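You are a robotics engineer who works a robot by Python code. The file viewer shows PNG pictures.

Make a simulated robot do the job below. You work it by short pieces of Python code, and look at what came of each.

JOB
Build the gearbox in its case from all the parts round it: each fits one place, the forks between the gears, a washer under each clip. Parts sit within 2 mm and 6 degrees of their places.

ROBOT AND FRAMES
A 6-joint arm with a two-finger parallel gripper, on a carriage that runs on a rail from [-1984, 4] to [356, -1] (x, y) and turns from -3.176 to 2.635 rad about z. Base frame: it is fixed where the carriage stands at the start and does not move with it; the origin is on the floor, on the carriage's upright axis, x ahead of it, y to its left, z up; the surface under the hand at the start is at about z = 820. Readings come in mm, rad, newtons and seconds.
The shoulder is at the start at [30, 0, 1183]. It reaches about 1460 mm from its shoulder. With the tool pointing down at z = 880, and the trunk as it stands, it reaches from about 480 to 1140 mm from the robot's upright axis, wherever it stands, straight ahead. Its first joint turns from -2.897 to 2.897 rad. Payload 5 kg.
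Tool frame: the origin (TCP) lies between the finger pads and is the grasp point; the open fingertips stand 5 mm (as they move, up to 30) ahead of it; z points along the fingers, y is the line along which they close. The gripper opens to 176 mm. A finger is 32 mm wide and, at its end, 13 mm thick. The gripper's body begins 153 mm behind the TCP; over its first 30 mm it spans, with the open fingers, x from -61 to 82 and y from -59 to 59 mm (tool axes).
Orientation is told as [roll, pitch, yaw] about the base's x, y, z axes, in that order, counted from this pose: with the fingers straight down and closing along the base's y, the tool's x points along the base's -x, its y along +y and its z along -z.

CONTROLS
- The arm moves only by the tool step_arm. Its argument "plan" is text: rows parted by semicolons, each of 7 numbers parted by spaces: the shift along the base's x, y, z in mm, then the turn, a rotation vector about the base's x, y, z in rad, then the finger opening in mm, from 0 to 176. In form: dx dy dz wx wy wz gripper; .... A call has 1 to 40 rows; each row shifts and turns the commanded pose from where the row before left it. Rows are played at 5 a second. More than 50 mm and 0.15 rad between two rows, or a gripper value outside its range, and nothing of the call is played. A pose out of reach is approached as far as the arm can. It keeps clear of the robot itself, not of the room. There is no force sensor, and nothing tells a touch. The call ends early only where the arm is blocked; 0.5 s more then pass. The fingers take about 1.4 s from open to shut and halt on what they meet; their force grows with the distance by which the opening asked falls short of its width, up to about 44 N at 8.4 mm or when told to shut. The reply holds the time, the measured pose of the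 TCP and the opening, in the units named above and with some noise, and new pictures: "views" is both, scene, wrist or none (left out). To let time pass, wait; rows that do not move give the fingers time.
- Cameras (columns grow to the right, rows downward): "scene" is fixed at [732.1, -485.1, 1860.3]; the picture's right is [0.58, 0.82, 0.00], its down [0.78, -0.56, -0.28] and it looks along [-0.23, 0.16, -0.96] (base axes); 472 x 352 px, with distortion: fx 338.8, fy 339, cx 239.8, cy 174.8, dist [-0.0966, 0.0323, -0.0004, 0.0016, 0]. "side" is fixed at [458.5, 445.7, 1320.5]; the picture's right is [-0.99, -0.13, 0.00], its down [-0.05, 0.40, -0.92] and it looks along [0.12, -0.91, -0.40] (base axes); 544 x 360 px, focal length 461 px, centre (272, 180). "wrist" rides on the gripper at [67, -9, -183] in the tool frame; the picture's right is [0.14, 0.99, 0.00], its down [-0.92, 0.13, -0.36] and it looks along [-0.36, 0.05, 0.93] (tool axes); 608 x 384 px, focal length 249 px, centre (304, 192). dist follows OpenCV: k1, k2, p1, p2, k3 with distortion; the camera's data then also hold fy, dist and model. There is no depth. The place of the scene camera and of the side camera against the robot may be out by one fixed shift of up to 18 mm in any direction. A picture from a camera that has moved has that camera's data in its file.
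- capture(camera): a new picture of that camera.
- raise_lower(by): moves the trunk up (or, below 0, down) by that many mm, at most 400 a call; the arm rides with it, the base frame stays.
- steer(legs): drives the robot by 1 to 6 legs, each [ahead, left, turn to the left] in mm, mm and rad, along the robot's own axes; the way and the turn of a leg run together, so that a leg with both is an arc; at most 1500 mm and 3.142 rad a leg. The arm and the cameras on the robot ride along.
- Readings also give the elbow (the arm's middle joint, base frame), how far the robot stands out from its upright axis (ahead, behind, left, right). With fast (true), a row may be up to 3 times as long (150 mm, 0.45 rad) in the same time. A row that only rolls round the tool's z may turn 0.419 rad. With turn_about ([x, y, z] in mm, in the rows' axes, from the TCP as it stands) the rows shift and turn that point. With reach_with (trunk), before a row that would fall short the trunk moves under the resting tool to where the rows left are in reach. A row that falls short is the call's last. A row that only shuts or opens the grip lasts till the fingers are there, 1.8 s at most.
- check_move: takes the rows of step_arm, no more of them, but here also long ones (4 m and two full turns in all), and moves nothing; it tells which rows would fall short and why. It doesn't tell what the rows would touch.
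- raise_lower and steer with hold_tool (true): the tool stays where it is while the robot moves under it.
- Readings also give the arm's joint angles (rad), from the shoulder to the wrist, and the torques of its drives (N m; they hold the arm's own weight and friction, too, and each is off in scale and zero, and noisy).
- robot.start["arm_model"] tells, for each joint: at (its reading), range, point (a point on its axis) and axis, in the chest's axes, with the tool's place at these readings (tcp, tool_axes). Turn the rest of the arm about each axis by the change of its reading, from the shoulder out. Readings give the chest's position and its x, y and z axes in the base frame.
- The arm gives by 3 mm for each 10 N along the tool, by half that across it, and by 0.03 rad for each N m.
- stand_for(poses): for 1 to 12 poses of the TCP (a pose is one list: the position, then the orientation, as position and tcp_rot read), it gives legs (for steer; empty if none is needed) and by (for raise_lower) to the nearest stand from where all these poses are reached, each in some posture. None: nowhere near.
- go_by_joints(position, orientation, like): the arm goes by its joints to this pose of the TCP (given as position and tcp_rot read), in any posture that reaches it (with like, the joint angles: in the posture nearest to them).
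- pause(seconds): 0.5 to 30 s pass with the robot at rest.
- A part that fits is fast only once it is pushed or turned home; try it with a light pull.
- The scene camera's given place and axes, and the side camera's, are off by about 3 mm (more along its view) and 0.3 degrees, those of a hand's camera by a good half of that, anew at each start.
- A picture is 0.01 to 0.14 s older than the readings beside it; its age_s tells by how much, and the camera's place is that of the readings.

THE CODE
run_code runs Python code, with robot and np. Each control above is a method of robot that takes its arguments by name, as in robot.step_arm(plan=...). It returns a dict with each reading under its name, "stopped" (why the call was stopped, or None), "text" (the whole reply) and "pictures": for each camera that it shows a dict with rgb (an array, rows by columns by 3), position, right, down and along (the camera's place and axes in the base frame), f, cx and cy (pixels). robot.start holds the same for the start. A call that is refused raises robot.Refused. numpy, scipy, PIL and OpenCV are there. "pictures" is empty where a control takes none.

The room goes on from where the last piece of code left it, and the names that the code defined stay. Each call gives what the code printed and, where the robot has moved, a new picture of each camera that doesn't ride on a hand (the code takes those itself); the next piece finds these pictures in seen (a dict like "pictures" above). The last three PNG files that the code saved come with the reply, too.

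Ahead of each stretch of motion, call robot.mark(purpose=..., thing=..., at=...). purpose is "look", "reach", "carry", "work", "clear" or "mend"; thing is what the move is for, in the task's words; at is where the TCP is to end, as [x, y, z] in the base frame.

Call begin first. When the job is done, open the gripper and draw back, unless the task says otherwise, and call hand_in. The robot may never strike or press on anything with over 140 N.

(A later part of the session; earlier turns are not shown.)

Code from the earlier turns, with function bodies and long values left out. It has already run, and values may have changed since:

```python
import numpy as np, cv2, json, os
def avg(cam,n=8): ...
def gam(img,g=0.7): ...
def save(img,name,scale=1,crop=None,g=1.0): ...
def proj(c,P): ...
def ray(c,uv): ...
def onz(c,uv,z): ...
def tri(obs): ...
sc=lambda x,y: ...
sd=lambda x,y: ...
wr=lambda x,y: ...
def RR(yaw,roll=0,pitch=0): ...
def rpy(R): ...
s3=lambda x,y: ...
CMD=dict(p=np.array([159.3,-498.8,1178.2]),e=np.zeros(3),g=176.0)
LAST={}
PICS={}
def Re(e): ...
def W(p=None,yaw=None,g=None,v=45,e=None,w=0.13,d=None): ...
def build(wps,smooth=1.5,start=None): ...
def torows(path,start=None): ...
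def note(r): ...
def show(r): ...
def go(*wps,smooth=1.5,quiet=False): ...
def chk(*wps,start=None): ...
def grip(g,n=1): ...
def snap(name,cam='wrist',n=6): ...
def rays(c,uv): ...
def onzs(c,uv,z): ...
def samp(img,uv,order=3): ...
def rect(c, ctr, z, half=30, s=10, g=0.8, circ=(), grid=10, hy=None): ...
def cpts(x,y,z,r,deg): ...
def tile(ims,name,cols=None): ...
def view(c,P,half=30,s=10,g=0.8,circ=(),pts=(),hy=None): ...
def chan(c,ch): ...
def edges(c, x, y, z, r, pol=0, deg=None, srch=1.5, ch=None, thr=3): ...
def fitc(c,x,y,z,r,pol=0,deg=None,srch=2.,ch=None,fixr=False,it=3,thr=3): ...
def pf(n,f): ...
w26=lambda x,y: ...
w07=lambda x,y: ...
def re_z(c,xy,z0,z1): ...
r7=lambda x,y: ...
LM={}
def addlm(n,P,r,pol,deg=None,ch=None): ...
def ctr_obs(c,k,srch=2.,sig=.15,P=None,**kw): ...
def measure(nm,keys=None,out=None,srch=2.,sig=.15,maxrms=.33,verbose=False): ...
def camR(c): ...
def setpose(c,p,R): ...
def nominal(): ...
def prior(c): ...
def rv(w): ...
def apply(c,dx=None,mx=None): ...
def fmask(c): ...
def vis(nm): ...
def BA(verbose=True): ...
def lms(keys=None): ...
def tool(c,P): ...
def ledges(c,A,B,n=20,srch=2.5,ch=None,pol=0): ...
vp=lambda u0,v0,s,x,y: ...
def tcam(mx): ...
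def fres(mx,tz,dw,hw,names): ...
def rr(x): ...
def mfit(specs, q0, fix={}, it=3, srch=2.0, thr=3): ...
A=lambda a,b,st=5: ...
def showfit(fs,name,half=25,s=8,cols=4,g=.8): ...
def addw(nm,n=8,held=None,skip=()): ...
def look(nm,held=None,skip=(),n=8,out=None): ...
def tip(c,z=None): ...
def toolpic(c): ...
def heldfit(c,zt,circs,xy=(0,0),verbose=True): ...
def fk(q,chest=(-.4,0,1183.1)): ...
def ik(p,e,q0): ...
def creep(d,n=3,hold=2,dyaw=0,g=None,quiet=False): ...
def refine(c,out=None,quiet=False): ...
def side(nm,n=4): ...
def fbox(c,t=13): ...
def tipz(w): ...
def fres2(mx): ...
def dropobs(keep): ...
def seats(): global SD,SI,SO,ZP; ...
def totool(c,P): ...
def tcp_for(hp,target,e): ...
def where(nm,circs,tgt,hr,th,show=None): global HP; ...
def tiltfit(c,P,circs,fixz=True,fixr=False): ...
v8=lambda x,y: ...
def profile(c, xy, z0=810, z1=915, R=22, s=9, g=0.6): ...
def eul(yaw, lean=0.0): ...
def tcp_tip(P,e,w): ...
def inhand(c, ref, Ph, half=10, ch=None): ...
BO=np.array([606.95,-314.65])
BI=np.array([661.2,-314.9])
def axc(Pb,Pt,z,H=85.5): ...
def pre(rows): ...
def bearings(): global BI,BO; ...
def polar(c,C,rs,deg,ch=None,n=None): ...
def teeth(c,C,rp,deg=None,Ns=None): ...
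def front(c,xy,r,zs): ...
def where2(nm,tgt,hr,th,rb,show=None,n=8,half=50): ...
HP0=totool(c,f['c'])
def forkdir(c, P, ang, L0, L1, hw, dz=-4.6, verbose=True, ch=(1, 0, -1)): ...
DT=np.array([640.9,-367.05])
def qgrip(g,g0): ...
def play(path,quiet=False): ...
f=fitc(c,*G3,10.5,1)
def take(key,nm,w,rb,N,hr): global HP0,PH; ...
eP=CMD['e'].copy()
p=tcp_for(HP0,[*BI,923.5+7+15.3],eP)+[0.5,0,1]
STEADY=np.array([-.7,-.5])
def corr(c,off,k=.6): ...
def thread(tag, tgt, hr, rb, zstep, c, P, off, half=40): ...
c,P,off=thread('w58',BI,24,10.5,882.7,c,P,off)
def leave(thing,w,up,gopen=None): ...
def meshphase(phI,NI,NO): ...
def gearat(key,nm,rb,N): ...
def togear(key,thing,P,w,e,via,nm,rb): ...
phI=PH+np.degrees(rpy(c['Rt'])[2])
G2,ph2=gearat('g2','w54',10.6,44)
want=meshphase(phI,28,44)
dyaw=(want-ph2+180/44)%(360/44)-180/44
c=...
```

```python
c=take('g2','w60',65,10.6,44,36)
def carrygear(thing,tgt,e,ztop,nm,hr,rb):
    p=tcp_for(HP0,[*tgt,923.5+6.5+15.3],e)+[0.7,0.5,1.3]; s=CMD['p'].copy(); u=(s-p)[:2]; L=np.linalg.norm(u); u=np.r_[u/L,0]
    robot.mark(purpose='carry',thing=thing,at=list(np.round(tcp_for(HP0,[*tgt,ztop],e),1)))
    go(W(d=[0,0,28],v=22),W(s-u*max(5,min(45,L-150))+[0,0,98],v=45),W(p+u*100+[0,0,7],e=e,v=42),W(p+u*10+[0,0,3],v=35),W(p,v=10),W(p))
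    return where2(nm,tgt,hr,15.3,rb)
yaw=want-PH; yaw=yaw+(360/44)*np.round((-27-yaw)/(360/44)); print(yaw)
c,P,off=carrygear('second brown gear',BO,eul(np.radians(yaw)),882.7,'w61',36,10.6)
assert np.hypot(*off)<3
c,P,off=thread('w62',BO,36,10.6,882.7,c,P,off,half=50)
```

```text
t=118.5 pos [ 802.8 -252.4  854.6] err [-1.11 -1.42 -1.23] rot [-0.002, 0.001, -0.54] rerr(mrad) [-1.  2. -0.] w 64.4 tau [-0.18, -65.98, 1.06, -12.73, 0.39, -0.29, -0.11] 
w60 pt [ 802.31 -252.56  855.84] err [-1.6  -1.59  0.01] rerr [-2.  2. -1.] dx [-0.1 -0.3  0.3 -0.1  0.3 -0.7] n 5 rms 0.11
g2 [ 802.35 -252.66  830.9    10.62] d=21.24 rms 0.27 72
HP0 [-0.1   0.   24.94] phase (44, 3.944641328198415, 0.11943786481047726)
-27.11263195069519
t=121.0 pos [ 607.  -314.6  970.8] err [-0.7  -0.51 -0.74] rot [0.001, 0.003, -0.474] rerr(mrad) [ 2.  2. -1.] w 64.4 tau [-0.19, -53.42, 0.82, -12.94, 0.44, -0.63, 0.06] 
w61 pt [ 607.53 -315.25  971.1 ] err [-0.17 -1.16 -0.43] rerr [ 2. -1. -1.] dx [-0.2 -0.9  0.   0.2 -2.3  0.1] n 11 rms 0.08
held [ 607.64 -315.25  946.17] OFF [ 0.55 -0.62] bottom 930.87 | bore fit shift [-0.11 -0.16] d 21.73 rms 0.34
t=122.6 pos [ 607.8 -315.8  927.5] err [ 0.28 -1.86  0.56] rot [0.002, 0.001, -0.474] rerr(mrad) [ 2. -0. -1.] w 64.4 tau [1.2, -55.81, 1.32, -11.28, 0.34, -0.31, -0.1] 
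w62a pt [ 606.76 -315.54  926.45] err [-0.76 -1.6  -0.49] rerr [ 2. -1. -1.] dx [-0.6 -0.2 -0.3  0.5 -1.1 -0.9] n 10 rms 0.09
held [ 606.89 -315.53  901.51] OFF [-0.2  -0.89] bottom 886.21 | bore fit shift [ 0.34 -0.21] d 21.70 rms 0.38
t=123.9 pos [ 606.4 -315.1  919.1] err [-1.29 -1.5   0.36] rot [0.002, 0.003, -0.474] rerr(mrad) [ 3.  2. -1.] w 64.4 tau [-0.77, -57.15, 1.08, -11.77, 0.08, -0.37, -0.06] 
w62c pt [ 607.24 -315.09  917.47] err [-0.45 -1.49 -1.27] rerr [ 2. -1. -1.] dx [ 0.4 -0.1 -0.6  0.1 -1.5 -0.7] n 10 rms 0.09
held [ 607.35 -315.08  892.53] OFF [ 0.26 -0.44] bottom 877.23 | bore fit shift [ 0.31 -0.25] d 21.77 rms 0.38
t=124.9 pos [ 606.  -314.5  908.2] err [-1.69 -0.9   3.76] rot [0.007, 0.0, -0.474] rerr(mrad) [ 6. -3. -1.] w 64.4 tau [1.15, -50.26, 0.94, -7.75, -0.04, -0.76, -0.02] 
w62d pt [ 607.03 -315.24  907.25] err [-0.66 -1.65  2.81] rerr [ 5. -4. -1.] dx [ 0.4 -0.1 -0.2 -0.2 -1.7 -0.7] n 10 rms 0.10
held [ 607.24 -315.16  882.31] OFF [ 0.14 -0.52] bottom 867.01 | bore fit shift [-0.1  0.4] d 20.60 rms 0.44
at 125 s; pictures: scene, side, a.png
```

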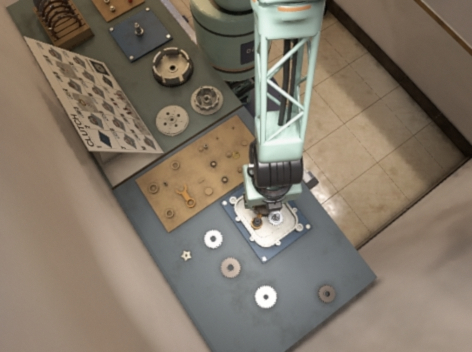

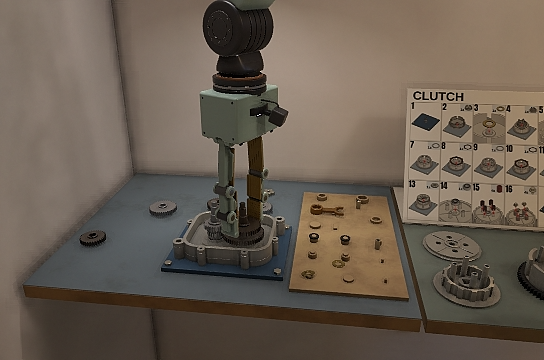

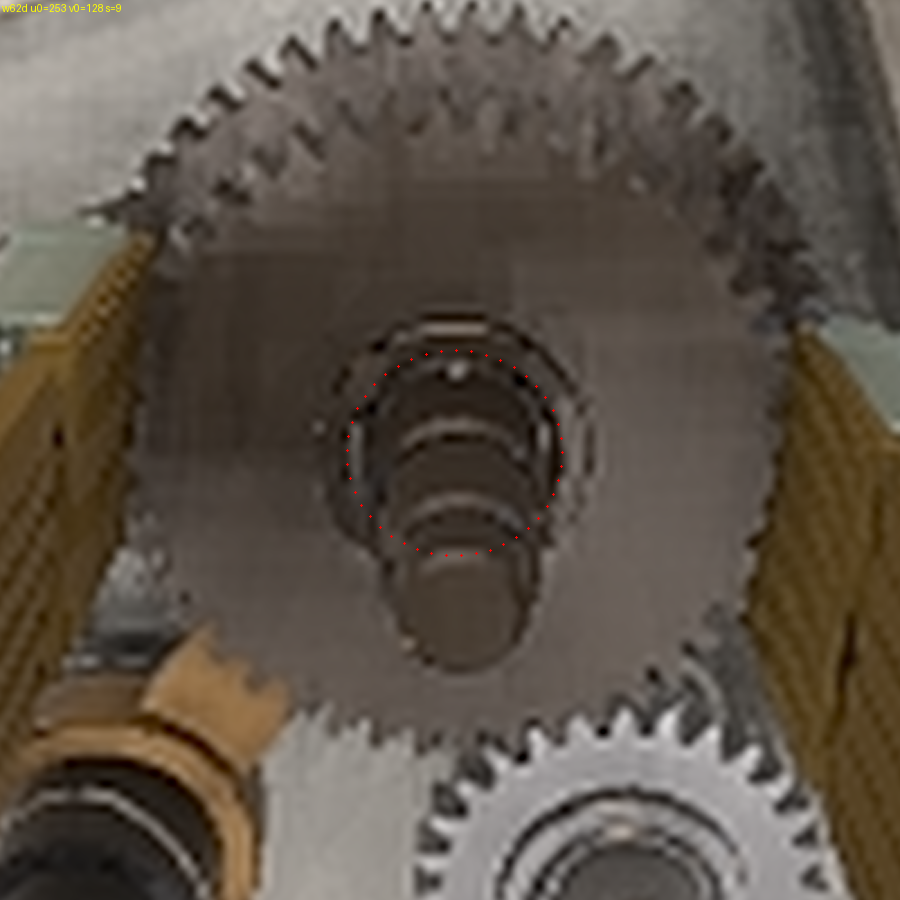

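```python
leave('second brown gear',65,58)
G7=LM['g7']['P'].copy()
c,h=togear('g7','middle grey gear',G7,51.5,eul(np.radians(30)),[W([604,-385,964],e=eul(-.1),g=70,v=36),W([601,-450,945],e=eul(.25),g=66,v=36)],'w63',9.0)
d=side('d63'); view(d,[630,-330,875],45,11,g=.65).save('b.png')
```

```text
t=129.4 pos [ 602.9 -495.5  856.3] err [ 1.42 -1.56  0.2 ] rot [0.003, -0.002, 0.522] rerr(mrad) [ 4. -0. -2.] w 65.1 tau [0.14, -63.7, 0.63, -11.81, 0.2, -0.14, 0.02] 
w63 pt [ 601.75 -495.33  855.41] err [ 0.27 -1.39 -0.69] rerr [ 3. -0. -2.] dx [-0.4  0.2 -0.3 -0.6 -1.5 -0.7] n 6 rms 0.10
g7 [ 600.73 -494.26  830.9     9.04] d=18.07 rms 0.19 72
tip [ 601.76 -495.24  822.28] closed tip z 822.0 in hand [ 0.39  1.38 24.51]
at 129 s; pictures: scene, side, b.png
```

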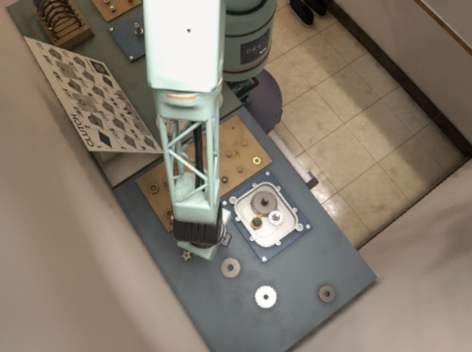

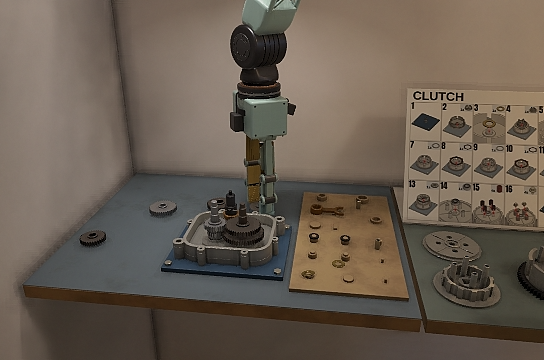

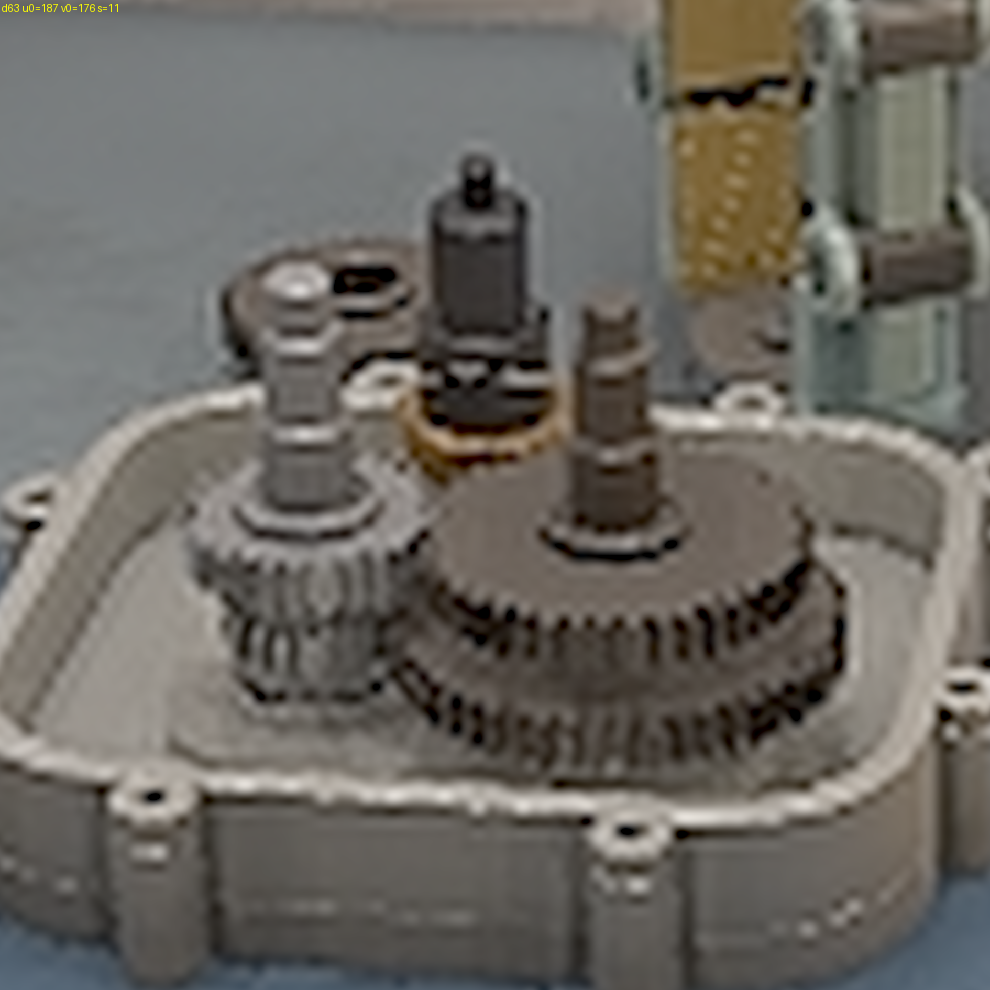

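```python
c=take('g7','w64',51.5,9.0,35,29)
c,P,off=carrygear('middle grey gear',BI,CMD['e'].copy(),898.7,'w65',29,9.0)
if np.hypot(*off)>2.2:
    creep([*corr(c,off),-1],2,2); c,P,off=where2('w65b',BI,29,15.3,9.0)
assert np.hypot(*off)<2.3
c,P,off=thread('w66',BI,29,9.0,898.7,c,P,off,half=45)
```

```text
t=130.4 pos [ 600.8 -494.3  856.2] err [-0.68 -0.36  0.1 ] rot [0.002, 0.0, 0.523] rerr(mrad) [ 2.  1. -1.] w 50.1 tau [-0.02, -63.03, 0.76, -11.7, 0.22, -0.36, -0.08] 
w64 pt [ 601.1  -494.58  855.62] err [-0.39 -0.64 -0.48] rerr [ 1.  1. -1.] dx [-0.1 -0.  -0.3 -1.  -0.1 -0.6] n 4 rms 0.04
g7 [ 600.93 -494.62  830.9     9.01] d=18.02 rms 0.19 72
HP0 [ 0.16  0.02 24.72] phase (35, 5.9862259670324995, 0.20512115502302952)
t=132.7 pos [ 662.8 -315.6  969.3] err [ 0.65 -1.19 -2.02] rot [0.0, 0.002, 0.523] rerr(mrad) [-1.  2. -1.] w 50.1 tau [-0.13, -56.99, 1.93, -13.17, 0.27, -0.3, 0.13] 
w65 pt [ 662.99 -315.55  968.82] err [ 0.84 -1.15 -2.5 ] rerr [-0. -0. -0.] dx [ 0.2  0.4 -0.1  0.4 -1.9 -0.3] n 11 rms 0.14
held [ 662.85 -315.62  944.1 ] OFF [ 1.55 -0.65] bottom 928.80 | bore fit shift [-0.23  0.  ] d 17.80 rms 0.36
t=134.0 pos [ 661.5 -315.7  941.7] err [-0.18 -1.49 -1.02] rot [0.002, 0.0, 0.523] rerr(mrad) [ 2.  1. -1.] w 50.1 tau [1.0, -58.67, 2.11, -12.64, 0.35, -0.39, 0.05] 
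w66a pt [ 661.28 -315.79  941.34] err [-0.4  -1.58 -1.38] rerr [ 1. -1. -1.] dx [ 0.   0.4  0.1 -0.9 -1.2  0.4] n 11 rms 0.12
held [ 661.15 -315.81  916.62] OFF [-0.15 -0.85] bottom 901.32 | bore fit shift [0.   0.17] d 18.33 rms 0.25
t=135.4 pos [ 661.9 -315.6  934.3] err [-0.07 -1.7  -0.22] rot [0.003, 0.002, 0.523] rerr(mrad) [ 2.  3. -1.] w 50.1 tau [0.51, -57.79, 0.6, -13.69, 0.36, -0.69, -0.23] 
w66c pt [ 662.23 -315.12  933.7 ] err [ 0.26 -1.22 -0.82] rerr [ 2.  1. -1.] dx [ 0.7  0.3 -0.2  0.5 -2.2 -0.6] n 10 rms 0.13
held [ 662.07 -315.12  908.98] OFF [ 0.77 -0.15] bottom 893.68 | bore fit shift [-0.2   0.15] d 18.00 rms 0.37
t=136.4 pos [ 660.9 -314.2  925. ] err [-1.07 -0.3   4.78] rot [0.002, 0.0, 0.523] rerr(mrad) [ 2.  1. -1.] w 50.1 tau [-0.26, -51.64, 2.08, -10.52, 0.37, -0.43, -0.07] 
w66d pt [ 661.25 -314.06  924.2 ] err [-0.73 -0.16  3.98] rerr [ 1. -1. -1.] dx [ 0.5  0.3 -0.4 -1.1 -0.5  1. ] n 10 rms 0.11
held [ 661.11 -314.09  899.48] OFF [-0.19  0.88] bottom 884.18 | bore fit shift [ 0.06 -0.02] d 18.73 rms 0.33
at 136 s; pictures: scene, side, a.png
```

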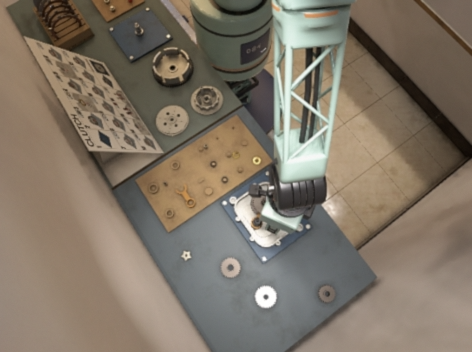

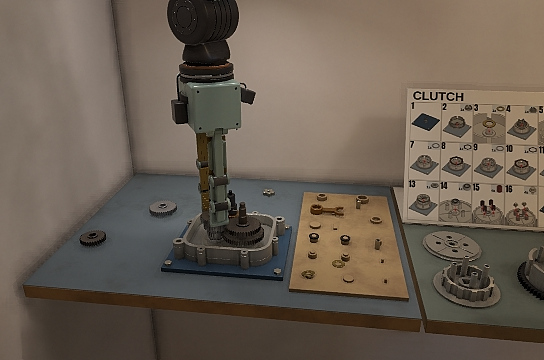

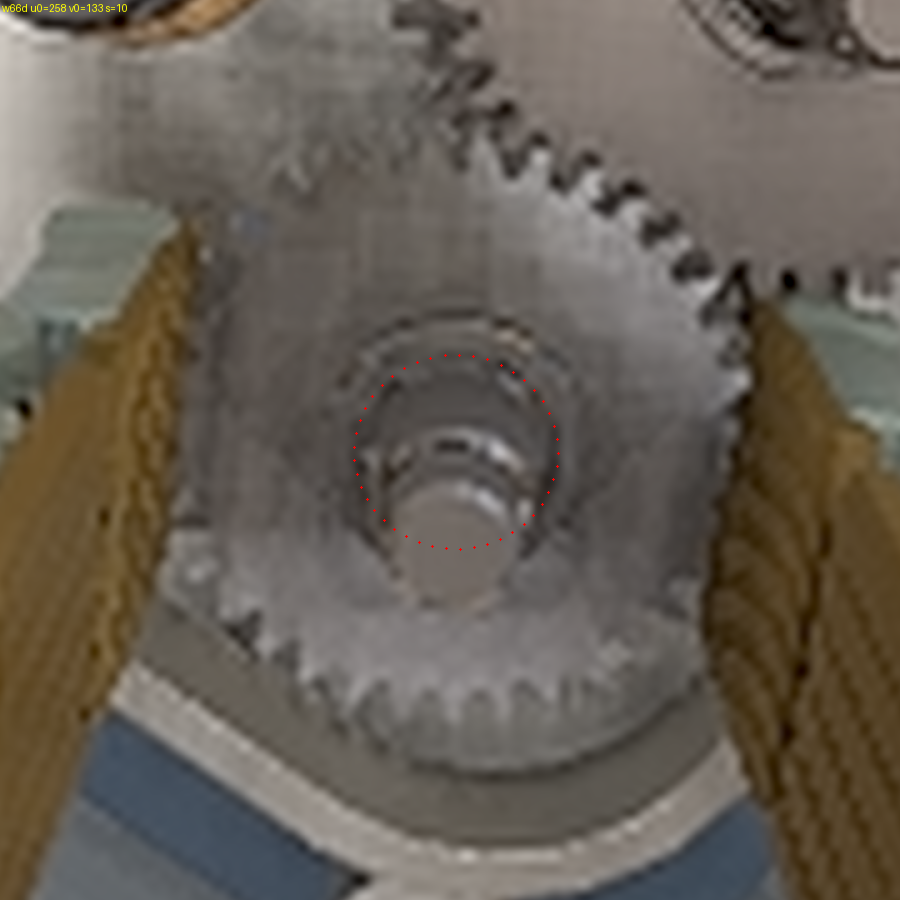

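```python
phI=PH+np.degrees(rpy(c['Rt'])[2]); print('g7 phase',phI)
G6,ph6=gearat('g6','w34',9.0,37); want=meshphase(phI,35,37); dyaw=(want-ph6+180/37)%(360/37)-180/37; print(want,dyaw)
leave('middle grey gear',50,42)
c,h=togear('g6','third brown gear',G6,54,eul(np.radians(-22-dyaw)),[W([676,-385,965],e=eul(.15),g=64,v=36),W([692,-462,940],e=eul(-.2),g=68,v=36)],'w67',9.0)
d=side('d67'); view(d,[630,-330,875],45,11,g=.65).save('b.png')
```

```text
g7 phase 6.005260890824037
g6 [ 698.14 -500.26  830.9     9.25] d=18.50 rms 0.16 72
(37, 2.8984134771265175, 0.21749752450534823)
4.049077535706974 1.1506640585804568
t=140.9 pos [ 698.9 -499.6  856.4] err [-0.14  0.16  0.31] rot [-0.002, -0.001, -0.405] rerr(mrad) [-2. -0. -1.] w 68.4 tau [0.07, -67.09, 1.27, -13.52, 0.31, -0.33, -0.05] 
w67 pt [ 698.35 -501.38  855.57] err [-0.69 -1.62 -0.52] rerr [-2. -3. -2.] dx [-0.5 -0.9 -0.6  1.  -1.4 -1.3] n 5 rms 0.13
g6 [ 697.96 -500.32  830.9     8.95] d=17.90 rms 0.19 72
tip [ 698.43 -501.44  822.59] closed tip z 822.2 in hand [ 0.85  0.83 24.66]
at 141 s; pictures: scene, side, b.png
```

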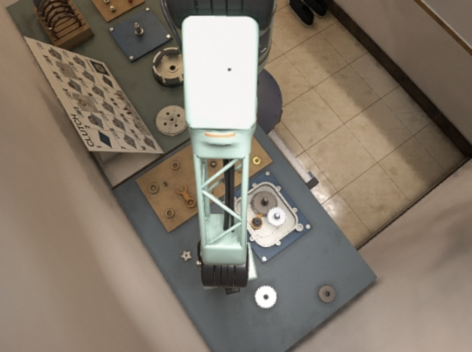

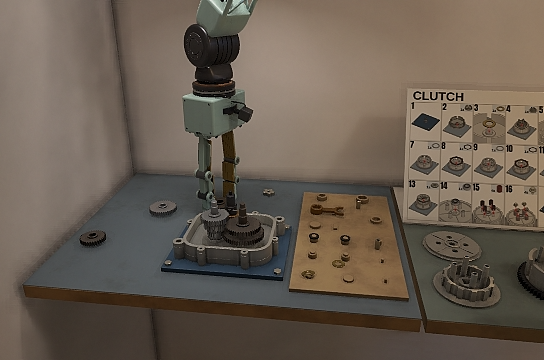

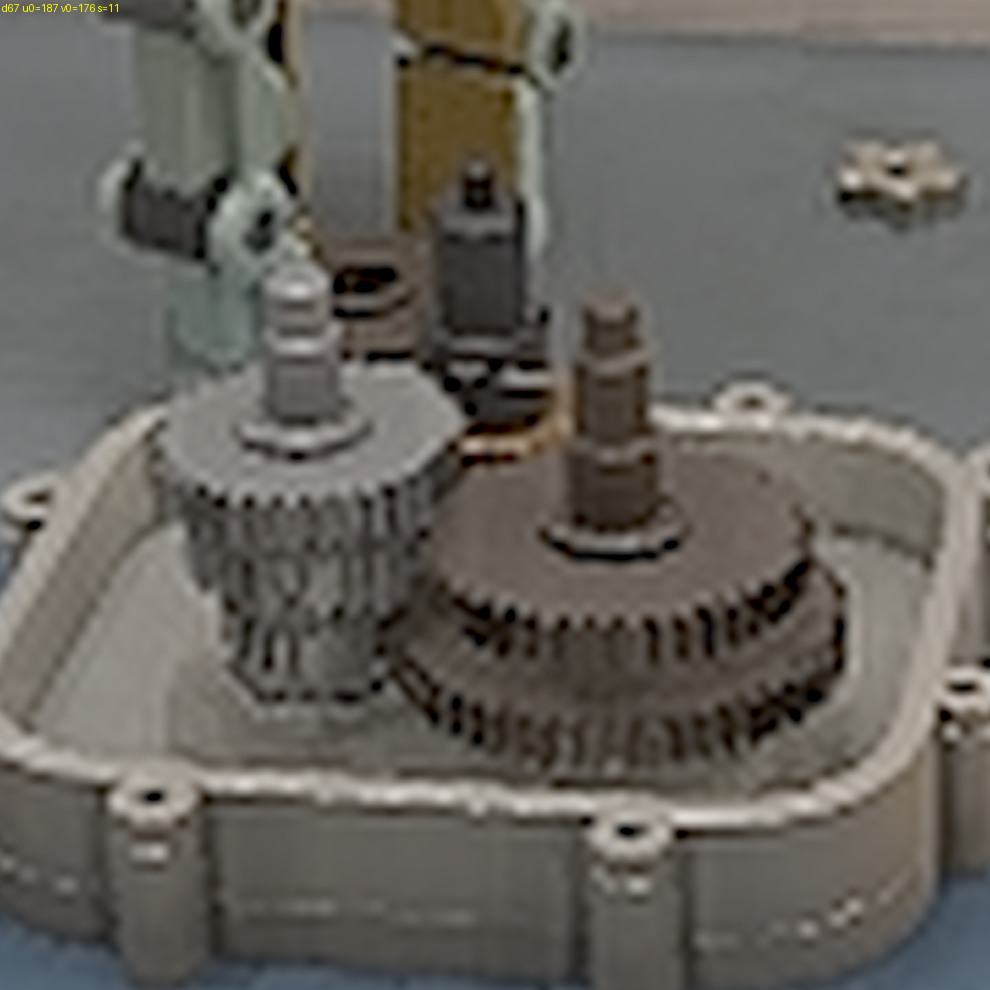

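```python
c=take('g6','w68',54,9.0,37,30)
yaw=want-PH; yaw=yaw+(360/37)*np.round((-22-yaw)/(360/37)); print(yaw)
c,P,off=carrygear('third brown gear',BO,eul(np.radians(yaw)),898.7,'w69',30,9.0)
if np.hypot(*off)>2.2:
    creep([*corr(c,off),-1],2,2); c,P,off=where2('w69b',BO,30,15.3,9.0)
assert np.hypot(*off)<2.3
c,P,off=thread('w70',BO,30,9.0,898.7,c,P,off,half=45)
```

```text
t=141.9 pos [ 698.8 -499.4  856.3] err [-0.24  0.36  0.21] rot [-0.002, -0.001, -0.405] rerr(mrad) [-2. -0. -1.] w 53.3 tau [-0.66, -66.81, 0.58, -14.2, 0.33, -0.29, -0.1] 
w68 pt [ 698.18 -501.21  855.25] err [-0.86 -1.45 -0.84] rerr [-1. -2. -2.] dx [-0.6 -0.9 -0.8  2.  -1.2 -1.4] n 4 rms 0.08
g6 [ 697.68 -500.9   830.9     8.87] d=17.75 rms 0.26 72
HP0 [ 0.65  0.08 24.35] phase (37, 2.501004980237538, 0.05050157683802398)
-21.715085521944314
t=144.3 pos [ 608.9 -315.5  970.2] err [ 0.54 -1.05 -0.75] rot [0.002, 0.002, -0.383] rerr(mrad) [ 3.  1. -4.] w 53.3 tau [1.31, -53.36, 2.32, -12.73, 0.44, -0.23, 0.12] 
w69 pt [ 608.  -315.4  970.1] err [-0.36 -0.95 -0.85] rerr [ 3. -1. -5.] dx [-0.7 -0.3 -0.3  0.3 -0.9 -0.3] n 11 rms 0.06
held [ 607.45 -315.01  945.75] OFF [ 0.36 -0.37] bottom 930.45 | bore fit shift [-0.07  0.09] d 18.29 rms 0.33
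t=145.5 pos [ 609.  -315.9  942.6] err [ 0.76 -1.51  0.25] rot [0.003, 0.0, -0.383] rerr(mrad) [ 3. -1. -4.] w 53.3 tau [0.24, -55.34, 2.08, -11.52, 0.28, -0.22, 0.29] 
w70a pt [ 607.64 -315.32  941.7 ] err [-0.6  -0.93 -0.65] rerr [ 3. -1. -5.] dx [-0.8  0.8 -0.6  1.1 -0.2 -1.3] n 11 rms 0.09
held [ 607.09 -314.92  917.35] OFF [-0.   -0.29] bottom 902.05 | bore fit shift [ 0.2  -0.08] d 18.21 rms 0.23
t=147.0 pos [ 608.5 -318.4  934.6] err [ 0.21 -4.08  0.45] rot [0.004, 0.002, -0.384] rerr(mrad) [ 4.  0. -5.] w 53.3 tau [0.07, -53.83, 1.5, -11.54, 0.27, -0.93, -0.19] 
w70c pt [ 608.18 -316.67  933.92] err [-0.11 -2.35 -0.23] rerr [ 5. -2. -5.] dx [ 0.1  1.1 -0.6  1.  -1.  -0.4] n 10 rms 0.07
held [ 607.65 -316.23  909.58] OFF [ 0.56 -1.59] bottom 894.28 | bore fit shift [ 0.18 -0.  ] d 18.27 rms 0.30
t=148.1 pos [ 607.4 -315.4  924.7] err [-0.89 -1.08  4.86] rot [0.004, 0.006, -0.382] rerr(mrad) [ 6.  4. -3.] w 53.3 tau [0.05, -49.33, 1.69, -9.68, 0.42, -1.25, 0.0] 
w70d pt [ 608.   -315.4   923.53] err [-0.28 -1.08  3.69] rerr [ 6.  1. -5.] dx [ 0.5  0.3 -1.1  0.1 -2.3 -0.3] n 10 rms 0.06
held [ 607.41 -314.95  899.19] OFF [ 0.32 -0.31] bottom 883.89 | bore fit shift [-0.39  0.42] d 17.54 rms 0.37
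at 148 s; pictures: scene, side, a.png
```

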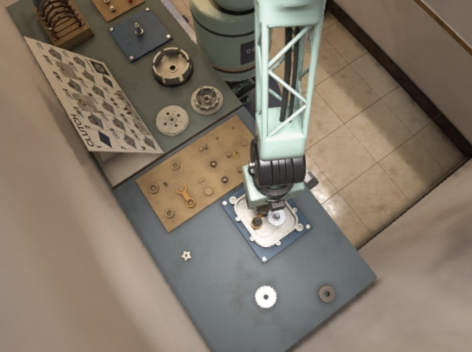

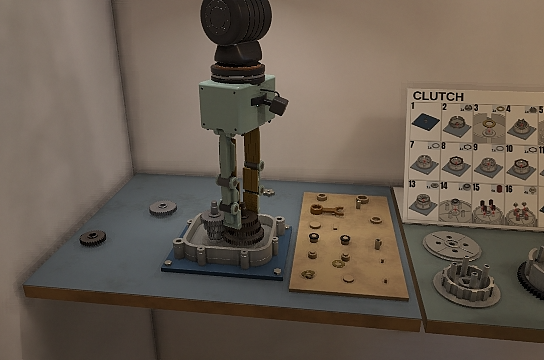

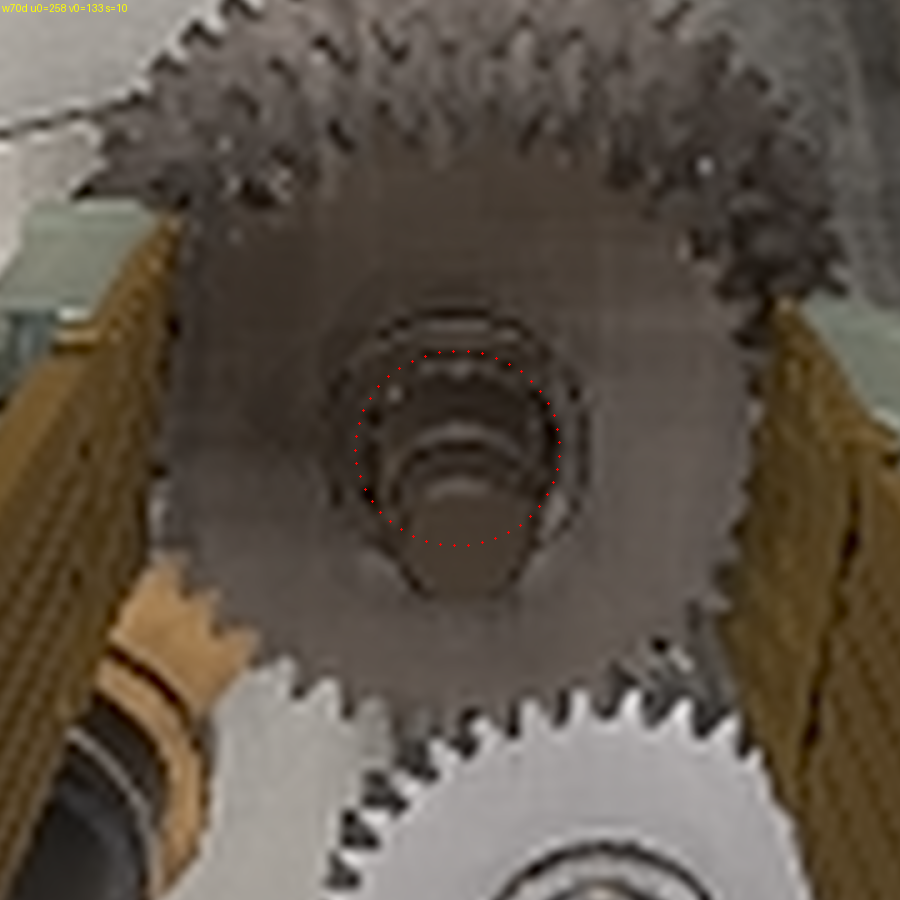

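```python
FS=np.array([472.33,-489.23,837.3]); LM['forkS'].update(P=FS.copy(),r=10.1)
leave('third brown gear',53,42)
p=tcp_tip([*FS[:2],830.4],eul(0),26)+[0.7,0.5,0.7]
robot.mark(purpose='reach',thing='small fork',at=list(np.round(p,1)))
r=go(W([560,-375,962],e=eul(-.25),g=52,v=40),W(p+[10,12,48],e=eul(0),g=40,v=40),W(p+[0,0,24],v=20),W(p,v=10),W(p))
c=look('w71'); f=fitc(c,*FS,10.1,1); pf('ring',f); print('tip',tip(c),tool(c,[0,0,tipz(26)]),totool(c,f['c']))
d=side('d71'); view(d,[630,-330,875],45,11,g=.65).save('b.png')
```

```text
t=152.3 pos [ 473.2 -490.   861.6] err [ 0.17 -1.27 -2.03] rot [0.0, 0.002, 0.002] rerr(mrad) [-0.  2.  2.] w 39.5 tau [0.11, -56.94, 2.63, -10.38, 0.28, -0.29, 0.13] 
w71 pt [ 472.8  -490.31  862.17] err [-0.23 -1.58 -1.46] rerr [-1.  2.  0.] dx [-0.5  0.  -0.1 -1.3  1.3 -1. ] n 4 rms 0.07
ring [ 472.49 -489.43  837.3    10.18] d=20.36 rms 0.15 72
tip [ 472.75 -490.36  828.95] [[ 472.75 -490.36  829.64]] [ 0.27  0.91 24.87]
at 152 s; pictures: scene, side, b.png
```

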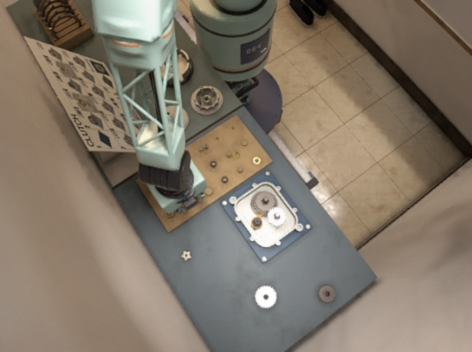

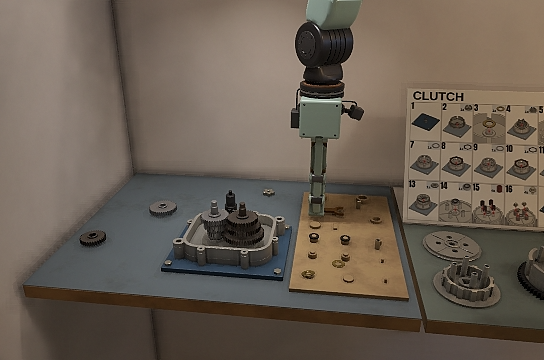

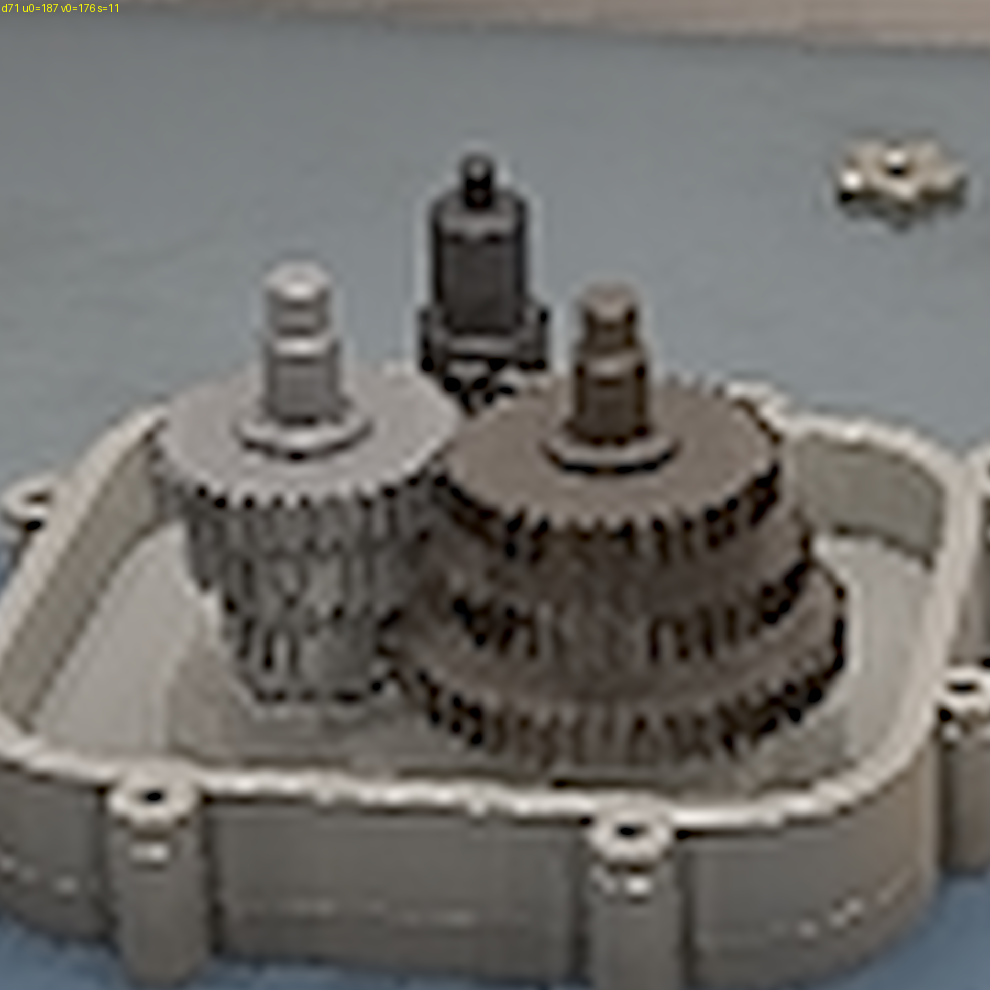

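```python
P1,st=pre([([0,0.3,0.4],31),([0,0.3,0.4],15)]); play(P1)
c=look('w72',held=(14,24,40),n=12); f=fitc(c,*FS,10.1,1); pf('ring',f); HP0=totool(c,f['c']); print(HP0,tip(c))
assert 25<LAST['width']<28
FK=(52,59.5,(12.7,17.4))
a2,pts2=forkdir(c,f['c'][:3],np.pi,*FK); view(c,f['c'][:3]+[-30,0,0],40,8,pts=pts2,circ=[f['c']],hy=60).save('b.png')
FA=a2-rpy(c['Rt'])[2]; aT=np.arctan2(*(BI-DT)[::-1]); LF=np.linalg.norm(BI-DT); eP=eul(aT-FA); print(np.degrees([FA,aT,eP[2]]),LF)
p=tcp_for(HP0,[*DT,923.5+5.5+14],eP)+[0.7,0.5,1.2]
robot.mark(purpose='carry',thing='small fork',at=list(np.round(tcp_for(HP0,[*DT,906.5],eP),1)))
r=go(W(d=[0,0,24],v=20),W(d=[22,12,72],yaw=-.5,v=42),W(p+[-62,-48,8],yaw=-1.35,v=42),W(p+[-8,-6,3],e=eP,v=35),W(p,v=10),W(p))
c,P,off=where2('w73',DT,14,14,10.1); a,_=forkdir(c,P,aT,*FK); print('jaw centre off',P[:2]+LF*np.array([np.cos(a),np.sin(a)])-BI)
view(c,P+[10,25,0],45,8,circ=[(*P,10.1),(*DT,913.6,9.4),(*BI,923.4,5.3)],hy=65).save('a.png')
```

```text
t=153.5 pos [ 473.4 -488.7  863.8] err [ 0.37 -0.27 -0.23] rot [0.0, 0.0, 0.002] rerr(mrad) [0. 0. 2.] w 27.4 tau [0.22, -57.13, 0.48, -8.5, 0.46, -0.39, -0.22] 
w72 pt [ 472.47 -489.75  863.89] err [-0.56 -1.32 -0.14] rerr [ 0. -1.  1.] dx [-0.3 -0.9  0.1 -0.3  0.1 -0.1] n 1 rms 0.02
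ring [ 472.5  -489.75  837.3    10.26] d=20.52 rms 0.21 72
[-0.01 -0.01 26.59] [ 472.49 -489.74  831.27]
edges [-13.66  11.71 -18.38  16.58] mid [-0.98 -0.9 ] deg [-1.   -0.93]
[ 178.96   68.61 -110.35] 55.9360708814471
t=157.8 pos [ 641.1 -365.6  969.5] err [-0.52  0.94 -1.29] rot [0.001, 0.003, -1.925] rerr(mrad) [ 2. -2.  1.] w 27.4 tau [1.32, -55.75, 0.97, -12.89, 0.34, -0.38, -0.21] 
w73 pt [ 641.14 -366.58  969.62] err [-0.47 -0.04 -1.17] rerr [ 2. -1.  2.] dx [ 0.1 -0.4  0.4 -0.2  1.4  0.6] n 14 rms 0.22
held [ 641.14 -366.54  943.03] OFF [0.24 0.51] bottom 929.03 | bore fit shift [-0.01 -0.13] d 19.92 rms 0.42
edges [-12.53  12.89 -17.06  17.54] mid [0.18 0.24] deg [0.18 0.25]
jaw centre off [0.05 0.59]
at 158 s; pictures: scene, side, b.png, a.png
```

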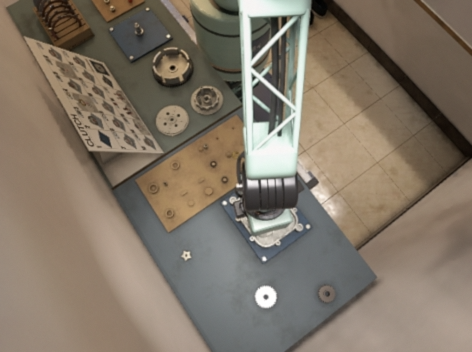

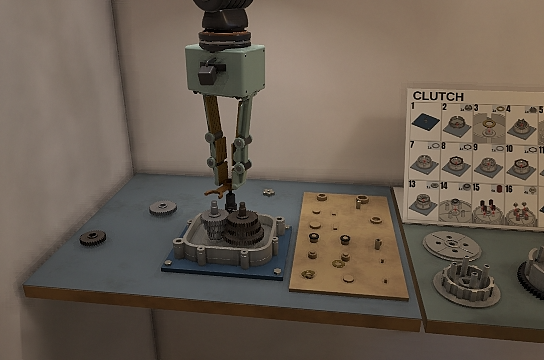

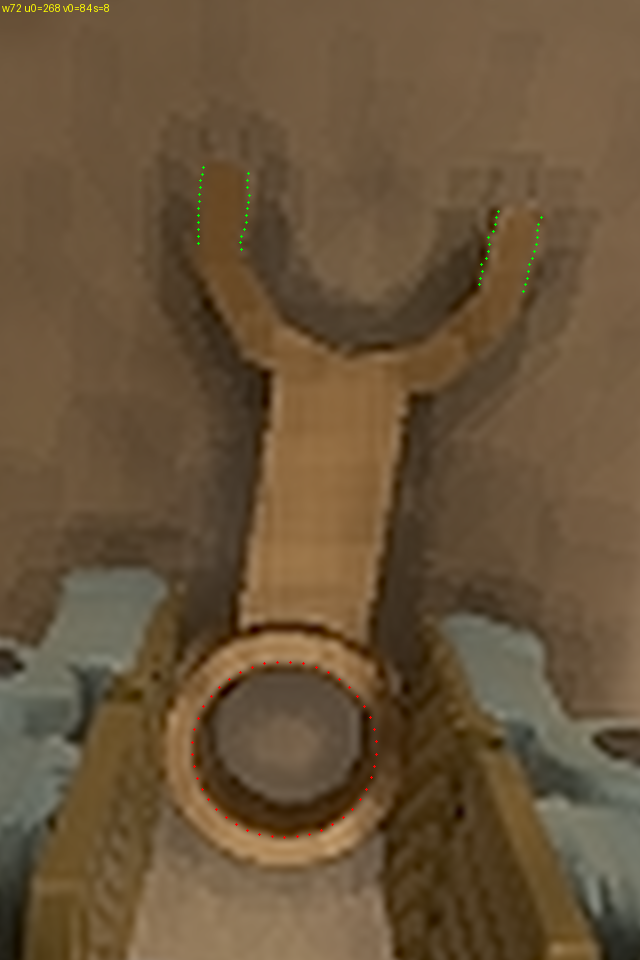

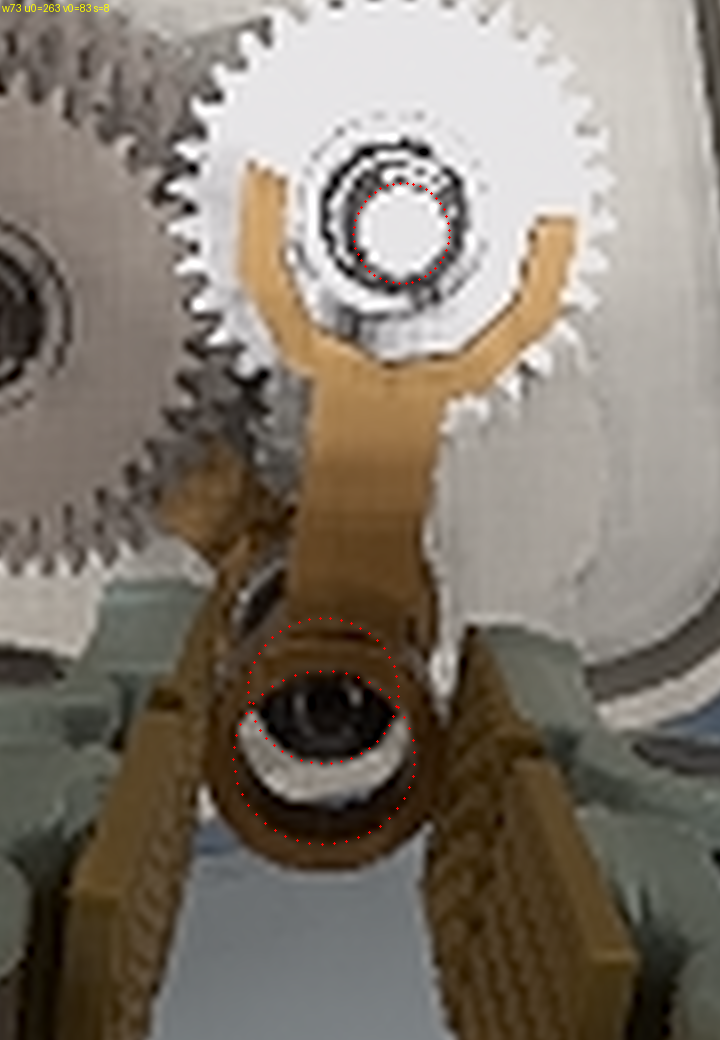

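```python
def forkstate(nm):
    c,P,off=where2(nm,DT,14,14,10.1); a,_=forkdir(c,P,aT,*FK,verbose=False); j=P[:2]+LF*np.array([np.cos(a),np.sin(a)])-BI; lat=j@[-np.sin(aT),np.cos(aT)]; print('   jaw centre off',j,'lateral %.2f'%lat); return c,P,off,lat
creep([*corr(c,off,.7),-12.5],4,1)
c,P,off,lat=forkstate('w74')
if np.hypot(*off)>1.15:
    creep([*corr(c,off),-.5],2,2); c,P,off,lat=forkstate('w74b')
assert np.hypot(*off)<1.3
creep([*corr(c,off,.5),-9],5,0)
c,P,off,lat=forkstate('w75')
if c['err'][2]<2:
    creep([*corr(c,off,.5)*.6,897-(P[2]-14)+(c['err'][2]+.8)],4,1)
    c,P,off,lat=forkstate('w76')
view(c,P+[10,25,0],45,8,circ=[(*P,10.1),(*BI,899,11.9)],hy=65).save('a.png')
```

```text
t=158.8 pos [ 640.7 -366.9  959.5] err [-0.83 -0.17  1.21] rot [0.0, 0.001, -1.923] rerr(mrad) [ 1. -0.  3.] w 27.4 tau [-1.17, -56.77, 1.25, -13.62, 0.27, -0.35, -0.22] 
w74 pt [ 640.87 -367.74  958.03] err [-0.66 -1.01 -0.26] rerr [0. 1. 2.] dx [ 0.1 -0.7 -0.4 -1.   2.  -0.1] n 14 rms 0.20
held [ 640.82 -367.75  931.44] OFF [-0.08 -0.7 ] bottom 917.44 | bore fit shift [ 0.08 -0.04] d 20.10 rms 0.29
   jaw centre off [-0.29 -0.61] lateral 0.05
t=160.2 pos [ 641.6 -367.6  950.4] err [-0.03 -1.31  1.11] rot [0.0, 0.001, -1.923] rerr(mrad) [ 1. -0.  3.] w 27.4 tau [0.79, -58.22, 2.07, -14.61, 0.3, -0.37, 0.11] 
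w75 pt [ 641.3  -368.12  948.95] err [-0.34 -1.83 -0.34] rerr [0. 0. 2.] dx [-0.1  0.  -0.7 -0.4  1.5 -0.5] n 14 rms 0.23
held [ 641.27 -368.13  922.36] OFF [ 0.37 -1.08] bottom 908.36 | bore fit shift [ 0.03 -0.02] d 19.90 rms 0.30
   jaw centre off [ 0.09 -0.97] lateral -0.43
t=161.3 pos [ 640.3 -367.6  938.5] err [-1.22 -1.56  0.11] rot [0.0, 0.001, -1.923] rerr(mrad) [ 1. -0.  3.] w 27.4 tau [0.23, -57.71, 1.48, -13.35, 0.44, -0.34, -0.11] 
w76 pt [ 641.43 -368.02  937.73] err [-0.09 -1.98 -0.66] rerr [0. 1. 2.] dx [ 0.6 -0.2 -0.3 -2.   1.4 -0.1] n 14 rms 0.23
held [ 641.38 -368.03  911.14] OFF [ 0.48 -0.98] bottom 897.14 | bore fit shift [ 0.1  -0.29] d 20.94 rms 0.31
   jaw centre off [ 0.26 -0.89] lateral -0.57
at 161 s; pictures: scene, side, a.png
```

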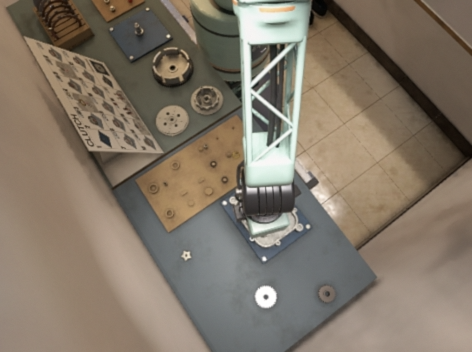

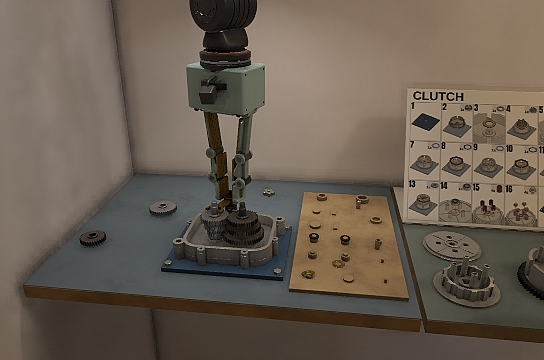

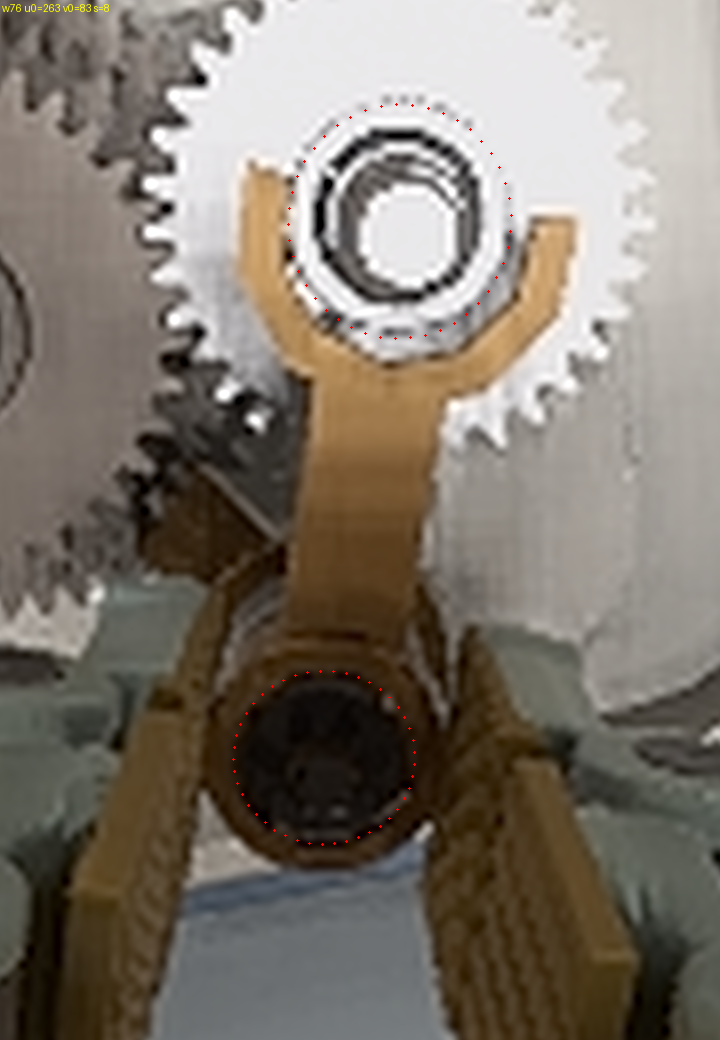

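```python
P1,st=pre([([-.2,.3,-.5],15),([-.3,.4,-1.5],15),([-.3,.4,-3.2],15),([-.3,.4,-5],15),([-.3,.4,-6.5],15),([-.3,.4,-7.5],15),([-.3,.4,-7.5],15)]); P1[:,5]+=.004; play(P1)
c,P,off,lat=forkstate('w77'); d=side('d77')
tile([view(c,P+[10,25,0],45,8,circ=[(*P,10.1),(*BI,899,11.9)],hy=65),view(d,[*BI,900],30,16,g=.6)],'a.png')
```

```text
t=162.8 pos [ 641.3 -366.9  933.5] err [ 0.08 -1.26  2.61] rot [0.001, 0.001, -1.923] rerr(mrad) [ 1. -1. -1.] w 27.4 tau [1.59, -53.91, 2.15, -12.57, 0.08, -0.37, 0.05] 
w77 pt [ 641.44 -367.89  932.41] err [ 0.21 -2.25  1.52] rerr [-1.  0. -1.] dx [-0.3 -0.6 -0.6 -0.1  2.2  0.1] n 12 rms 0.24
held [ 641.42 -367.93  905.82] OFF [ 0.52 -0.88] bottom 891.82 | bore fit shift [ 0.03 -0.57] d 21.67 rms 0.33
   jaw centre off [ 0.4  -0.83] lateral -0.68
at 163 s; pictures: scene, side, a.png
```

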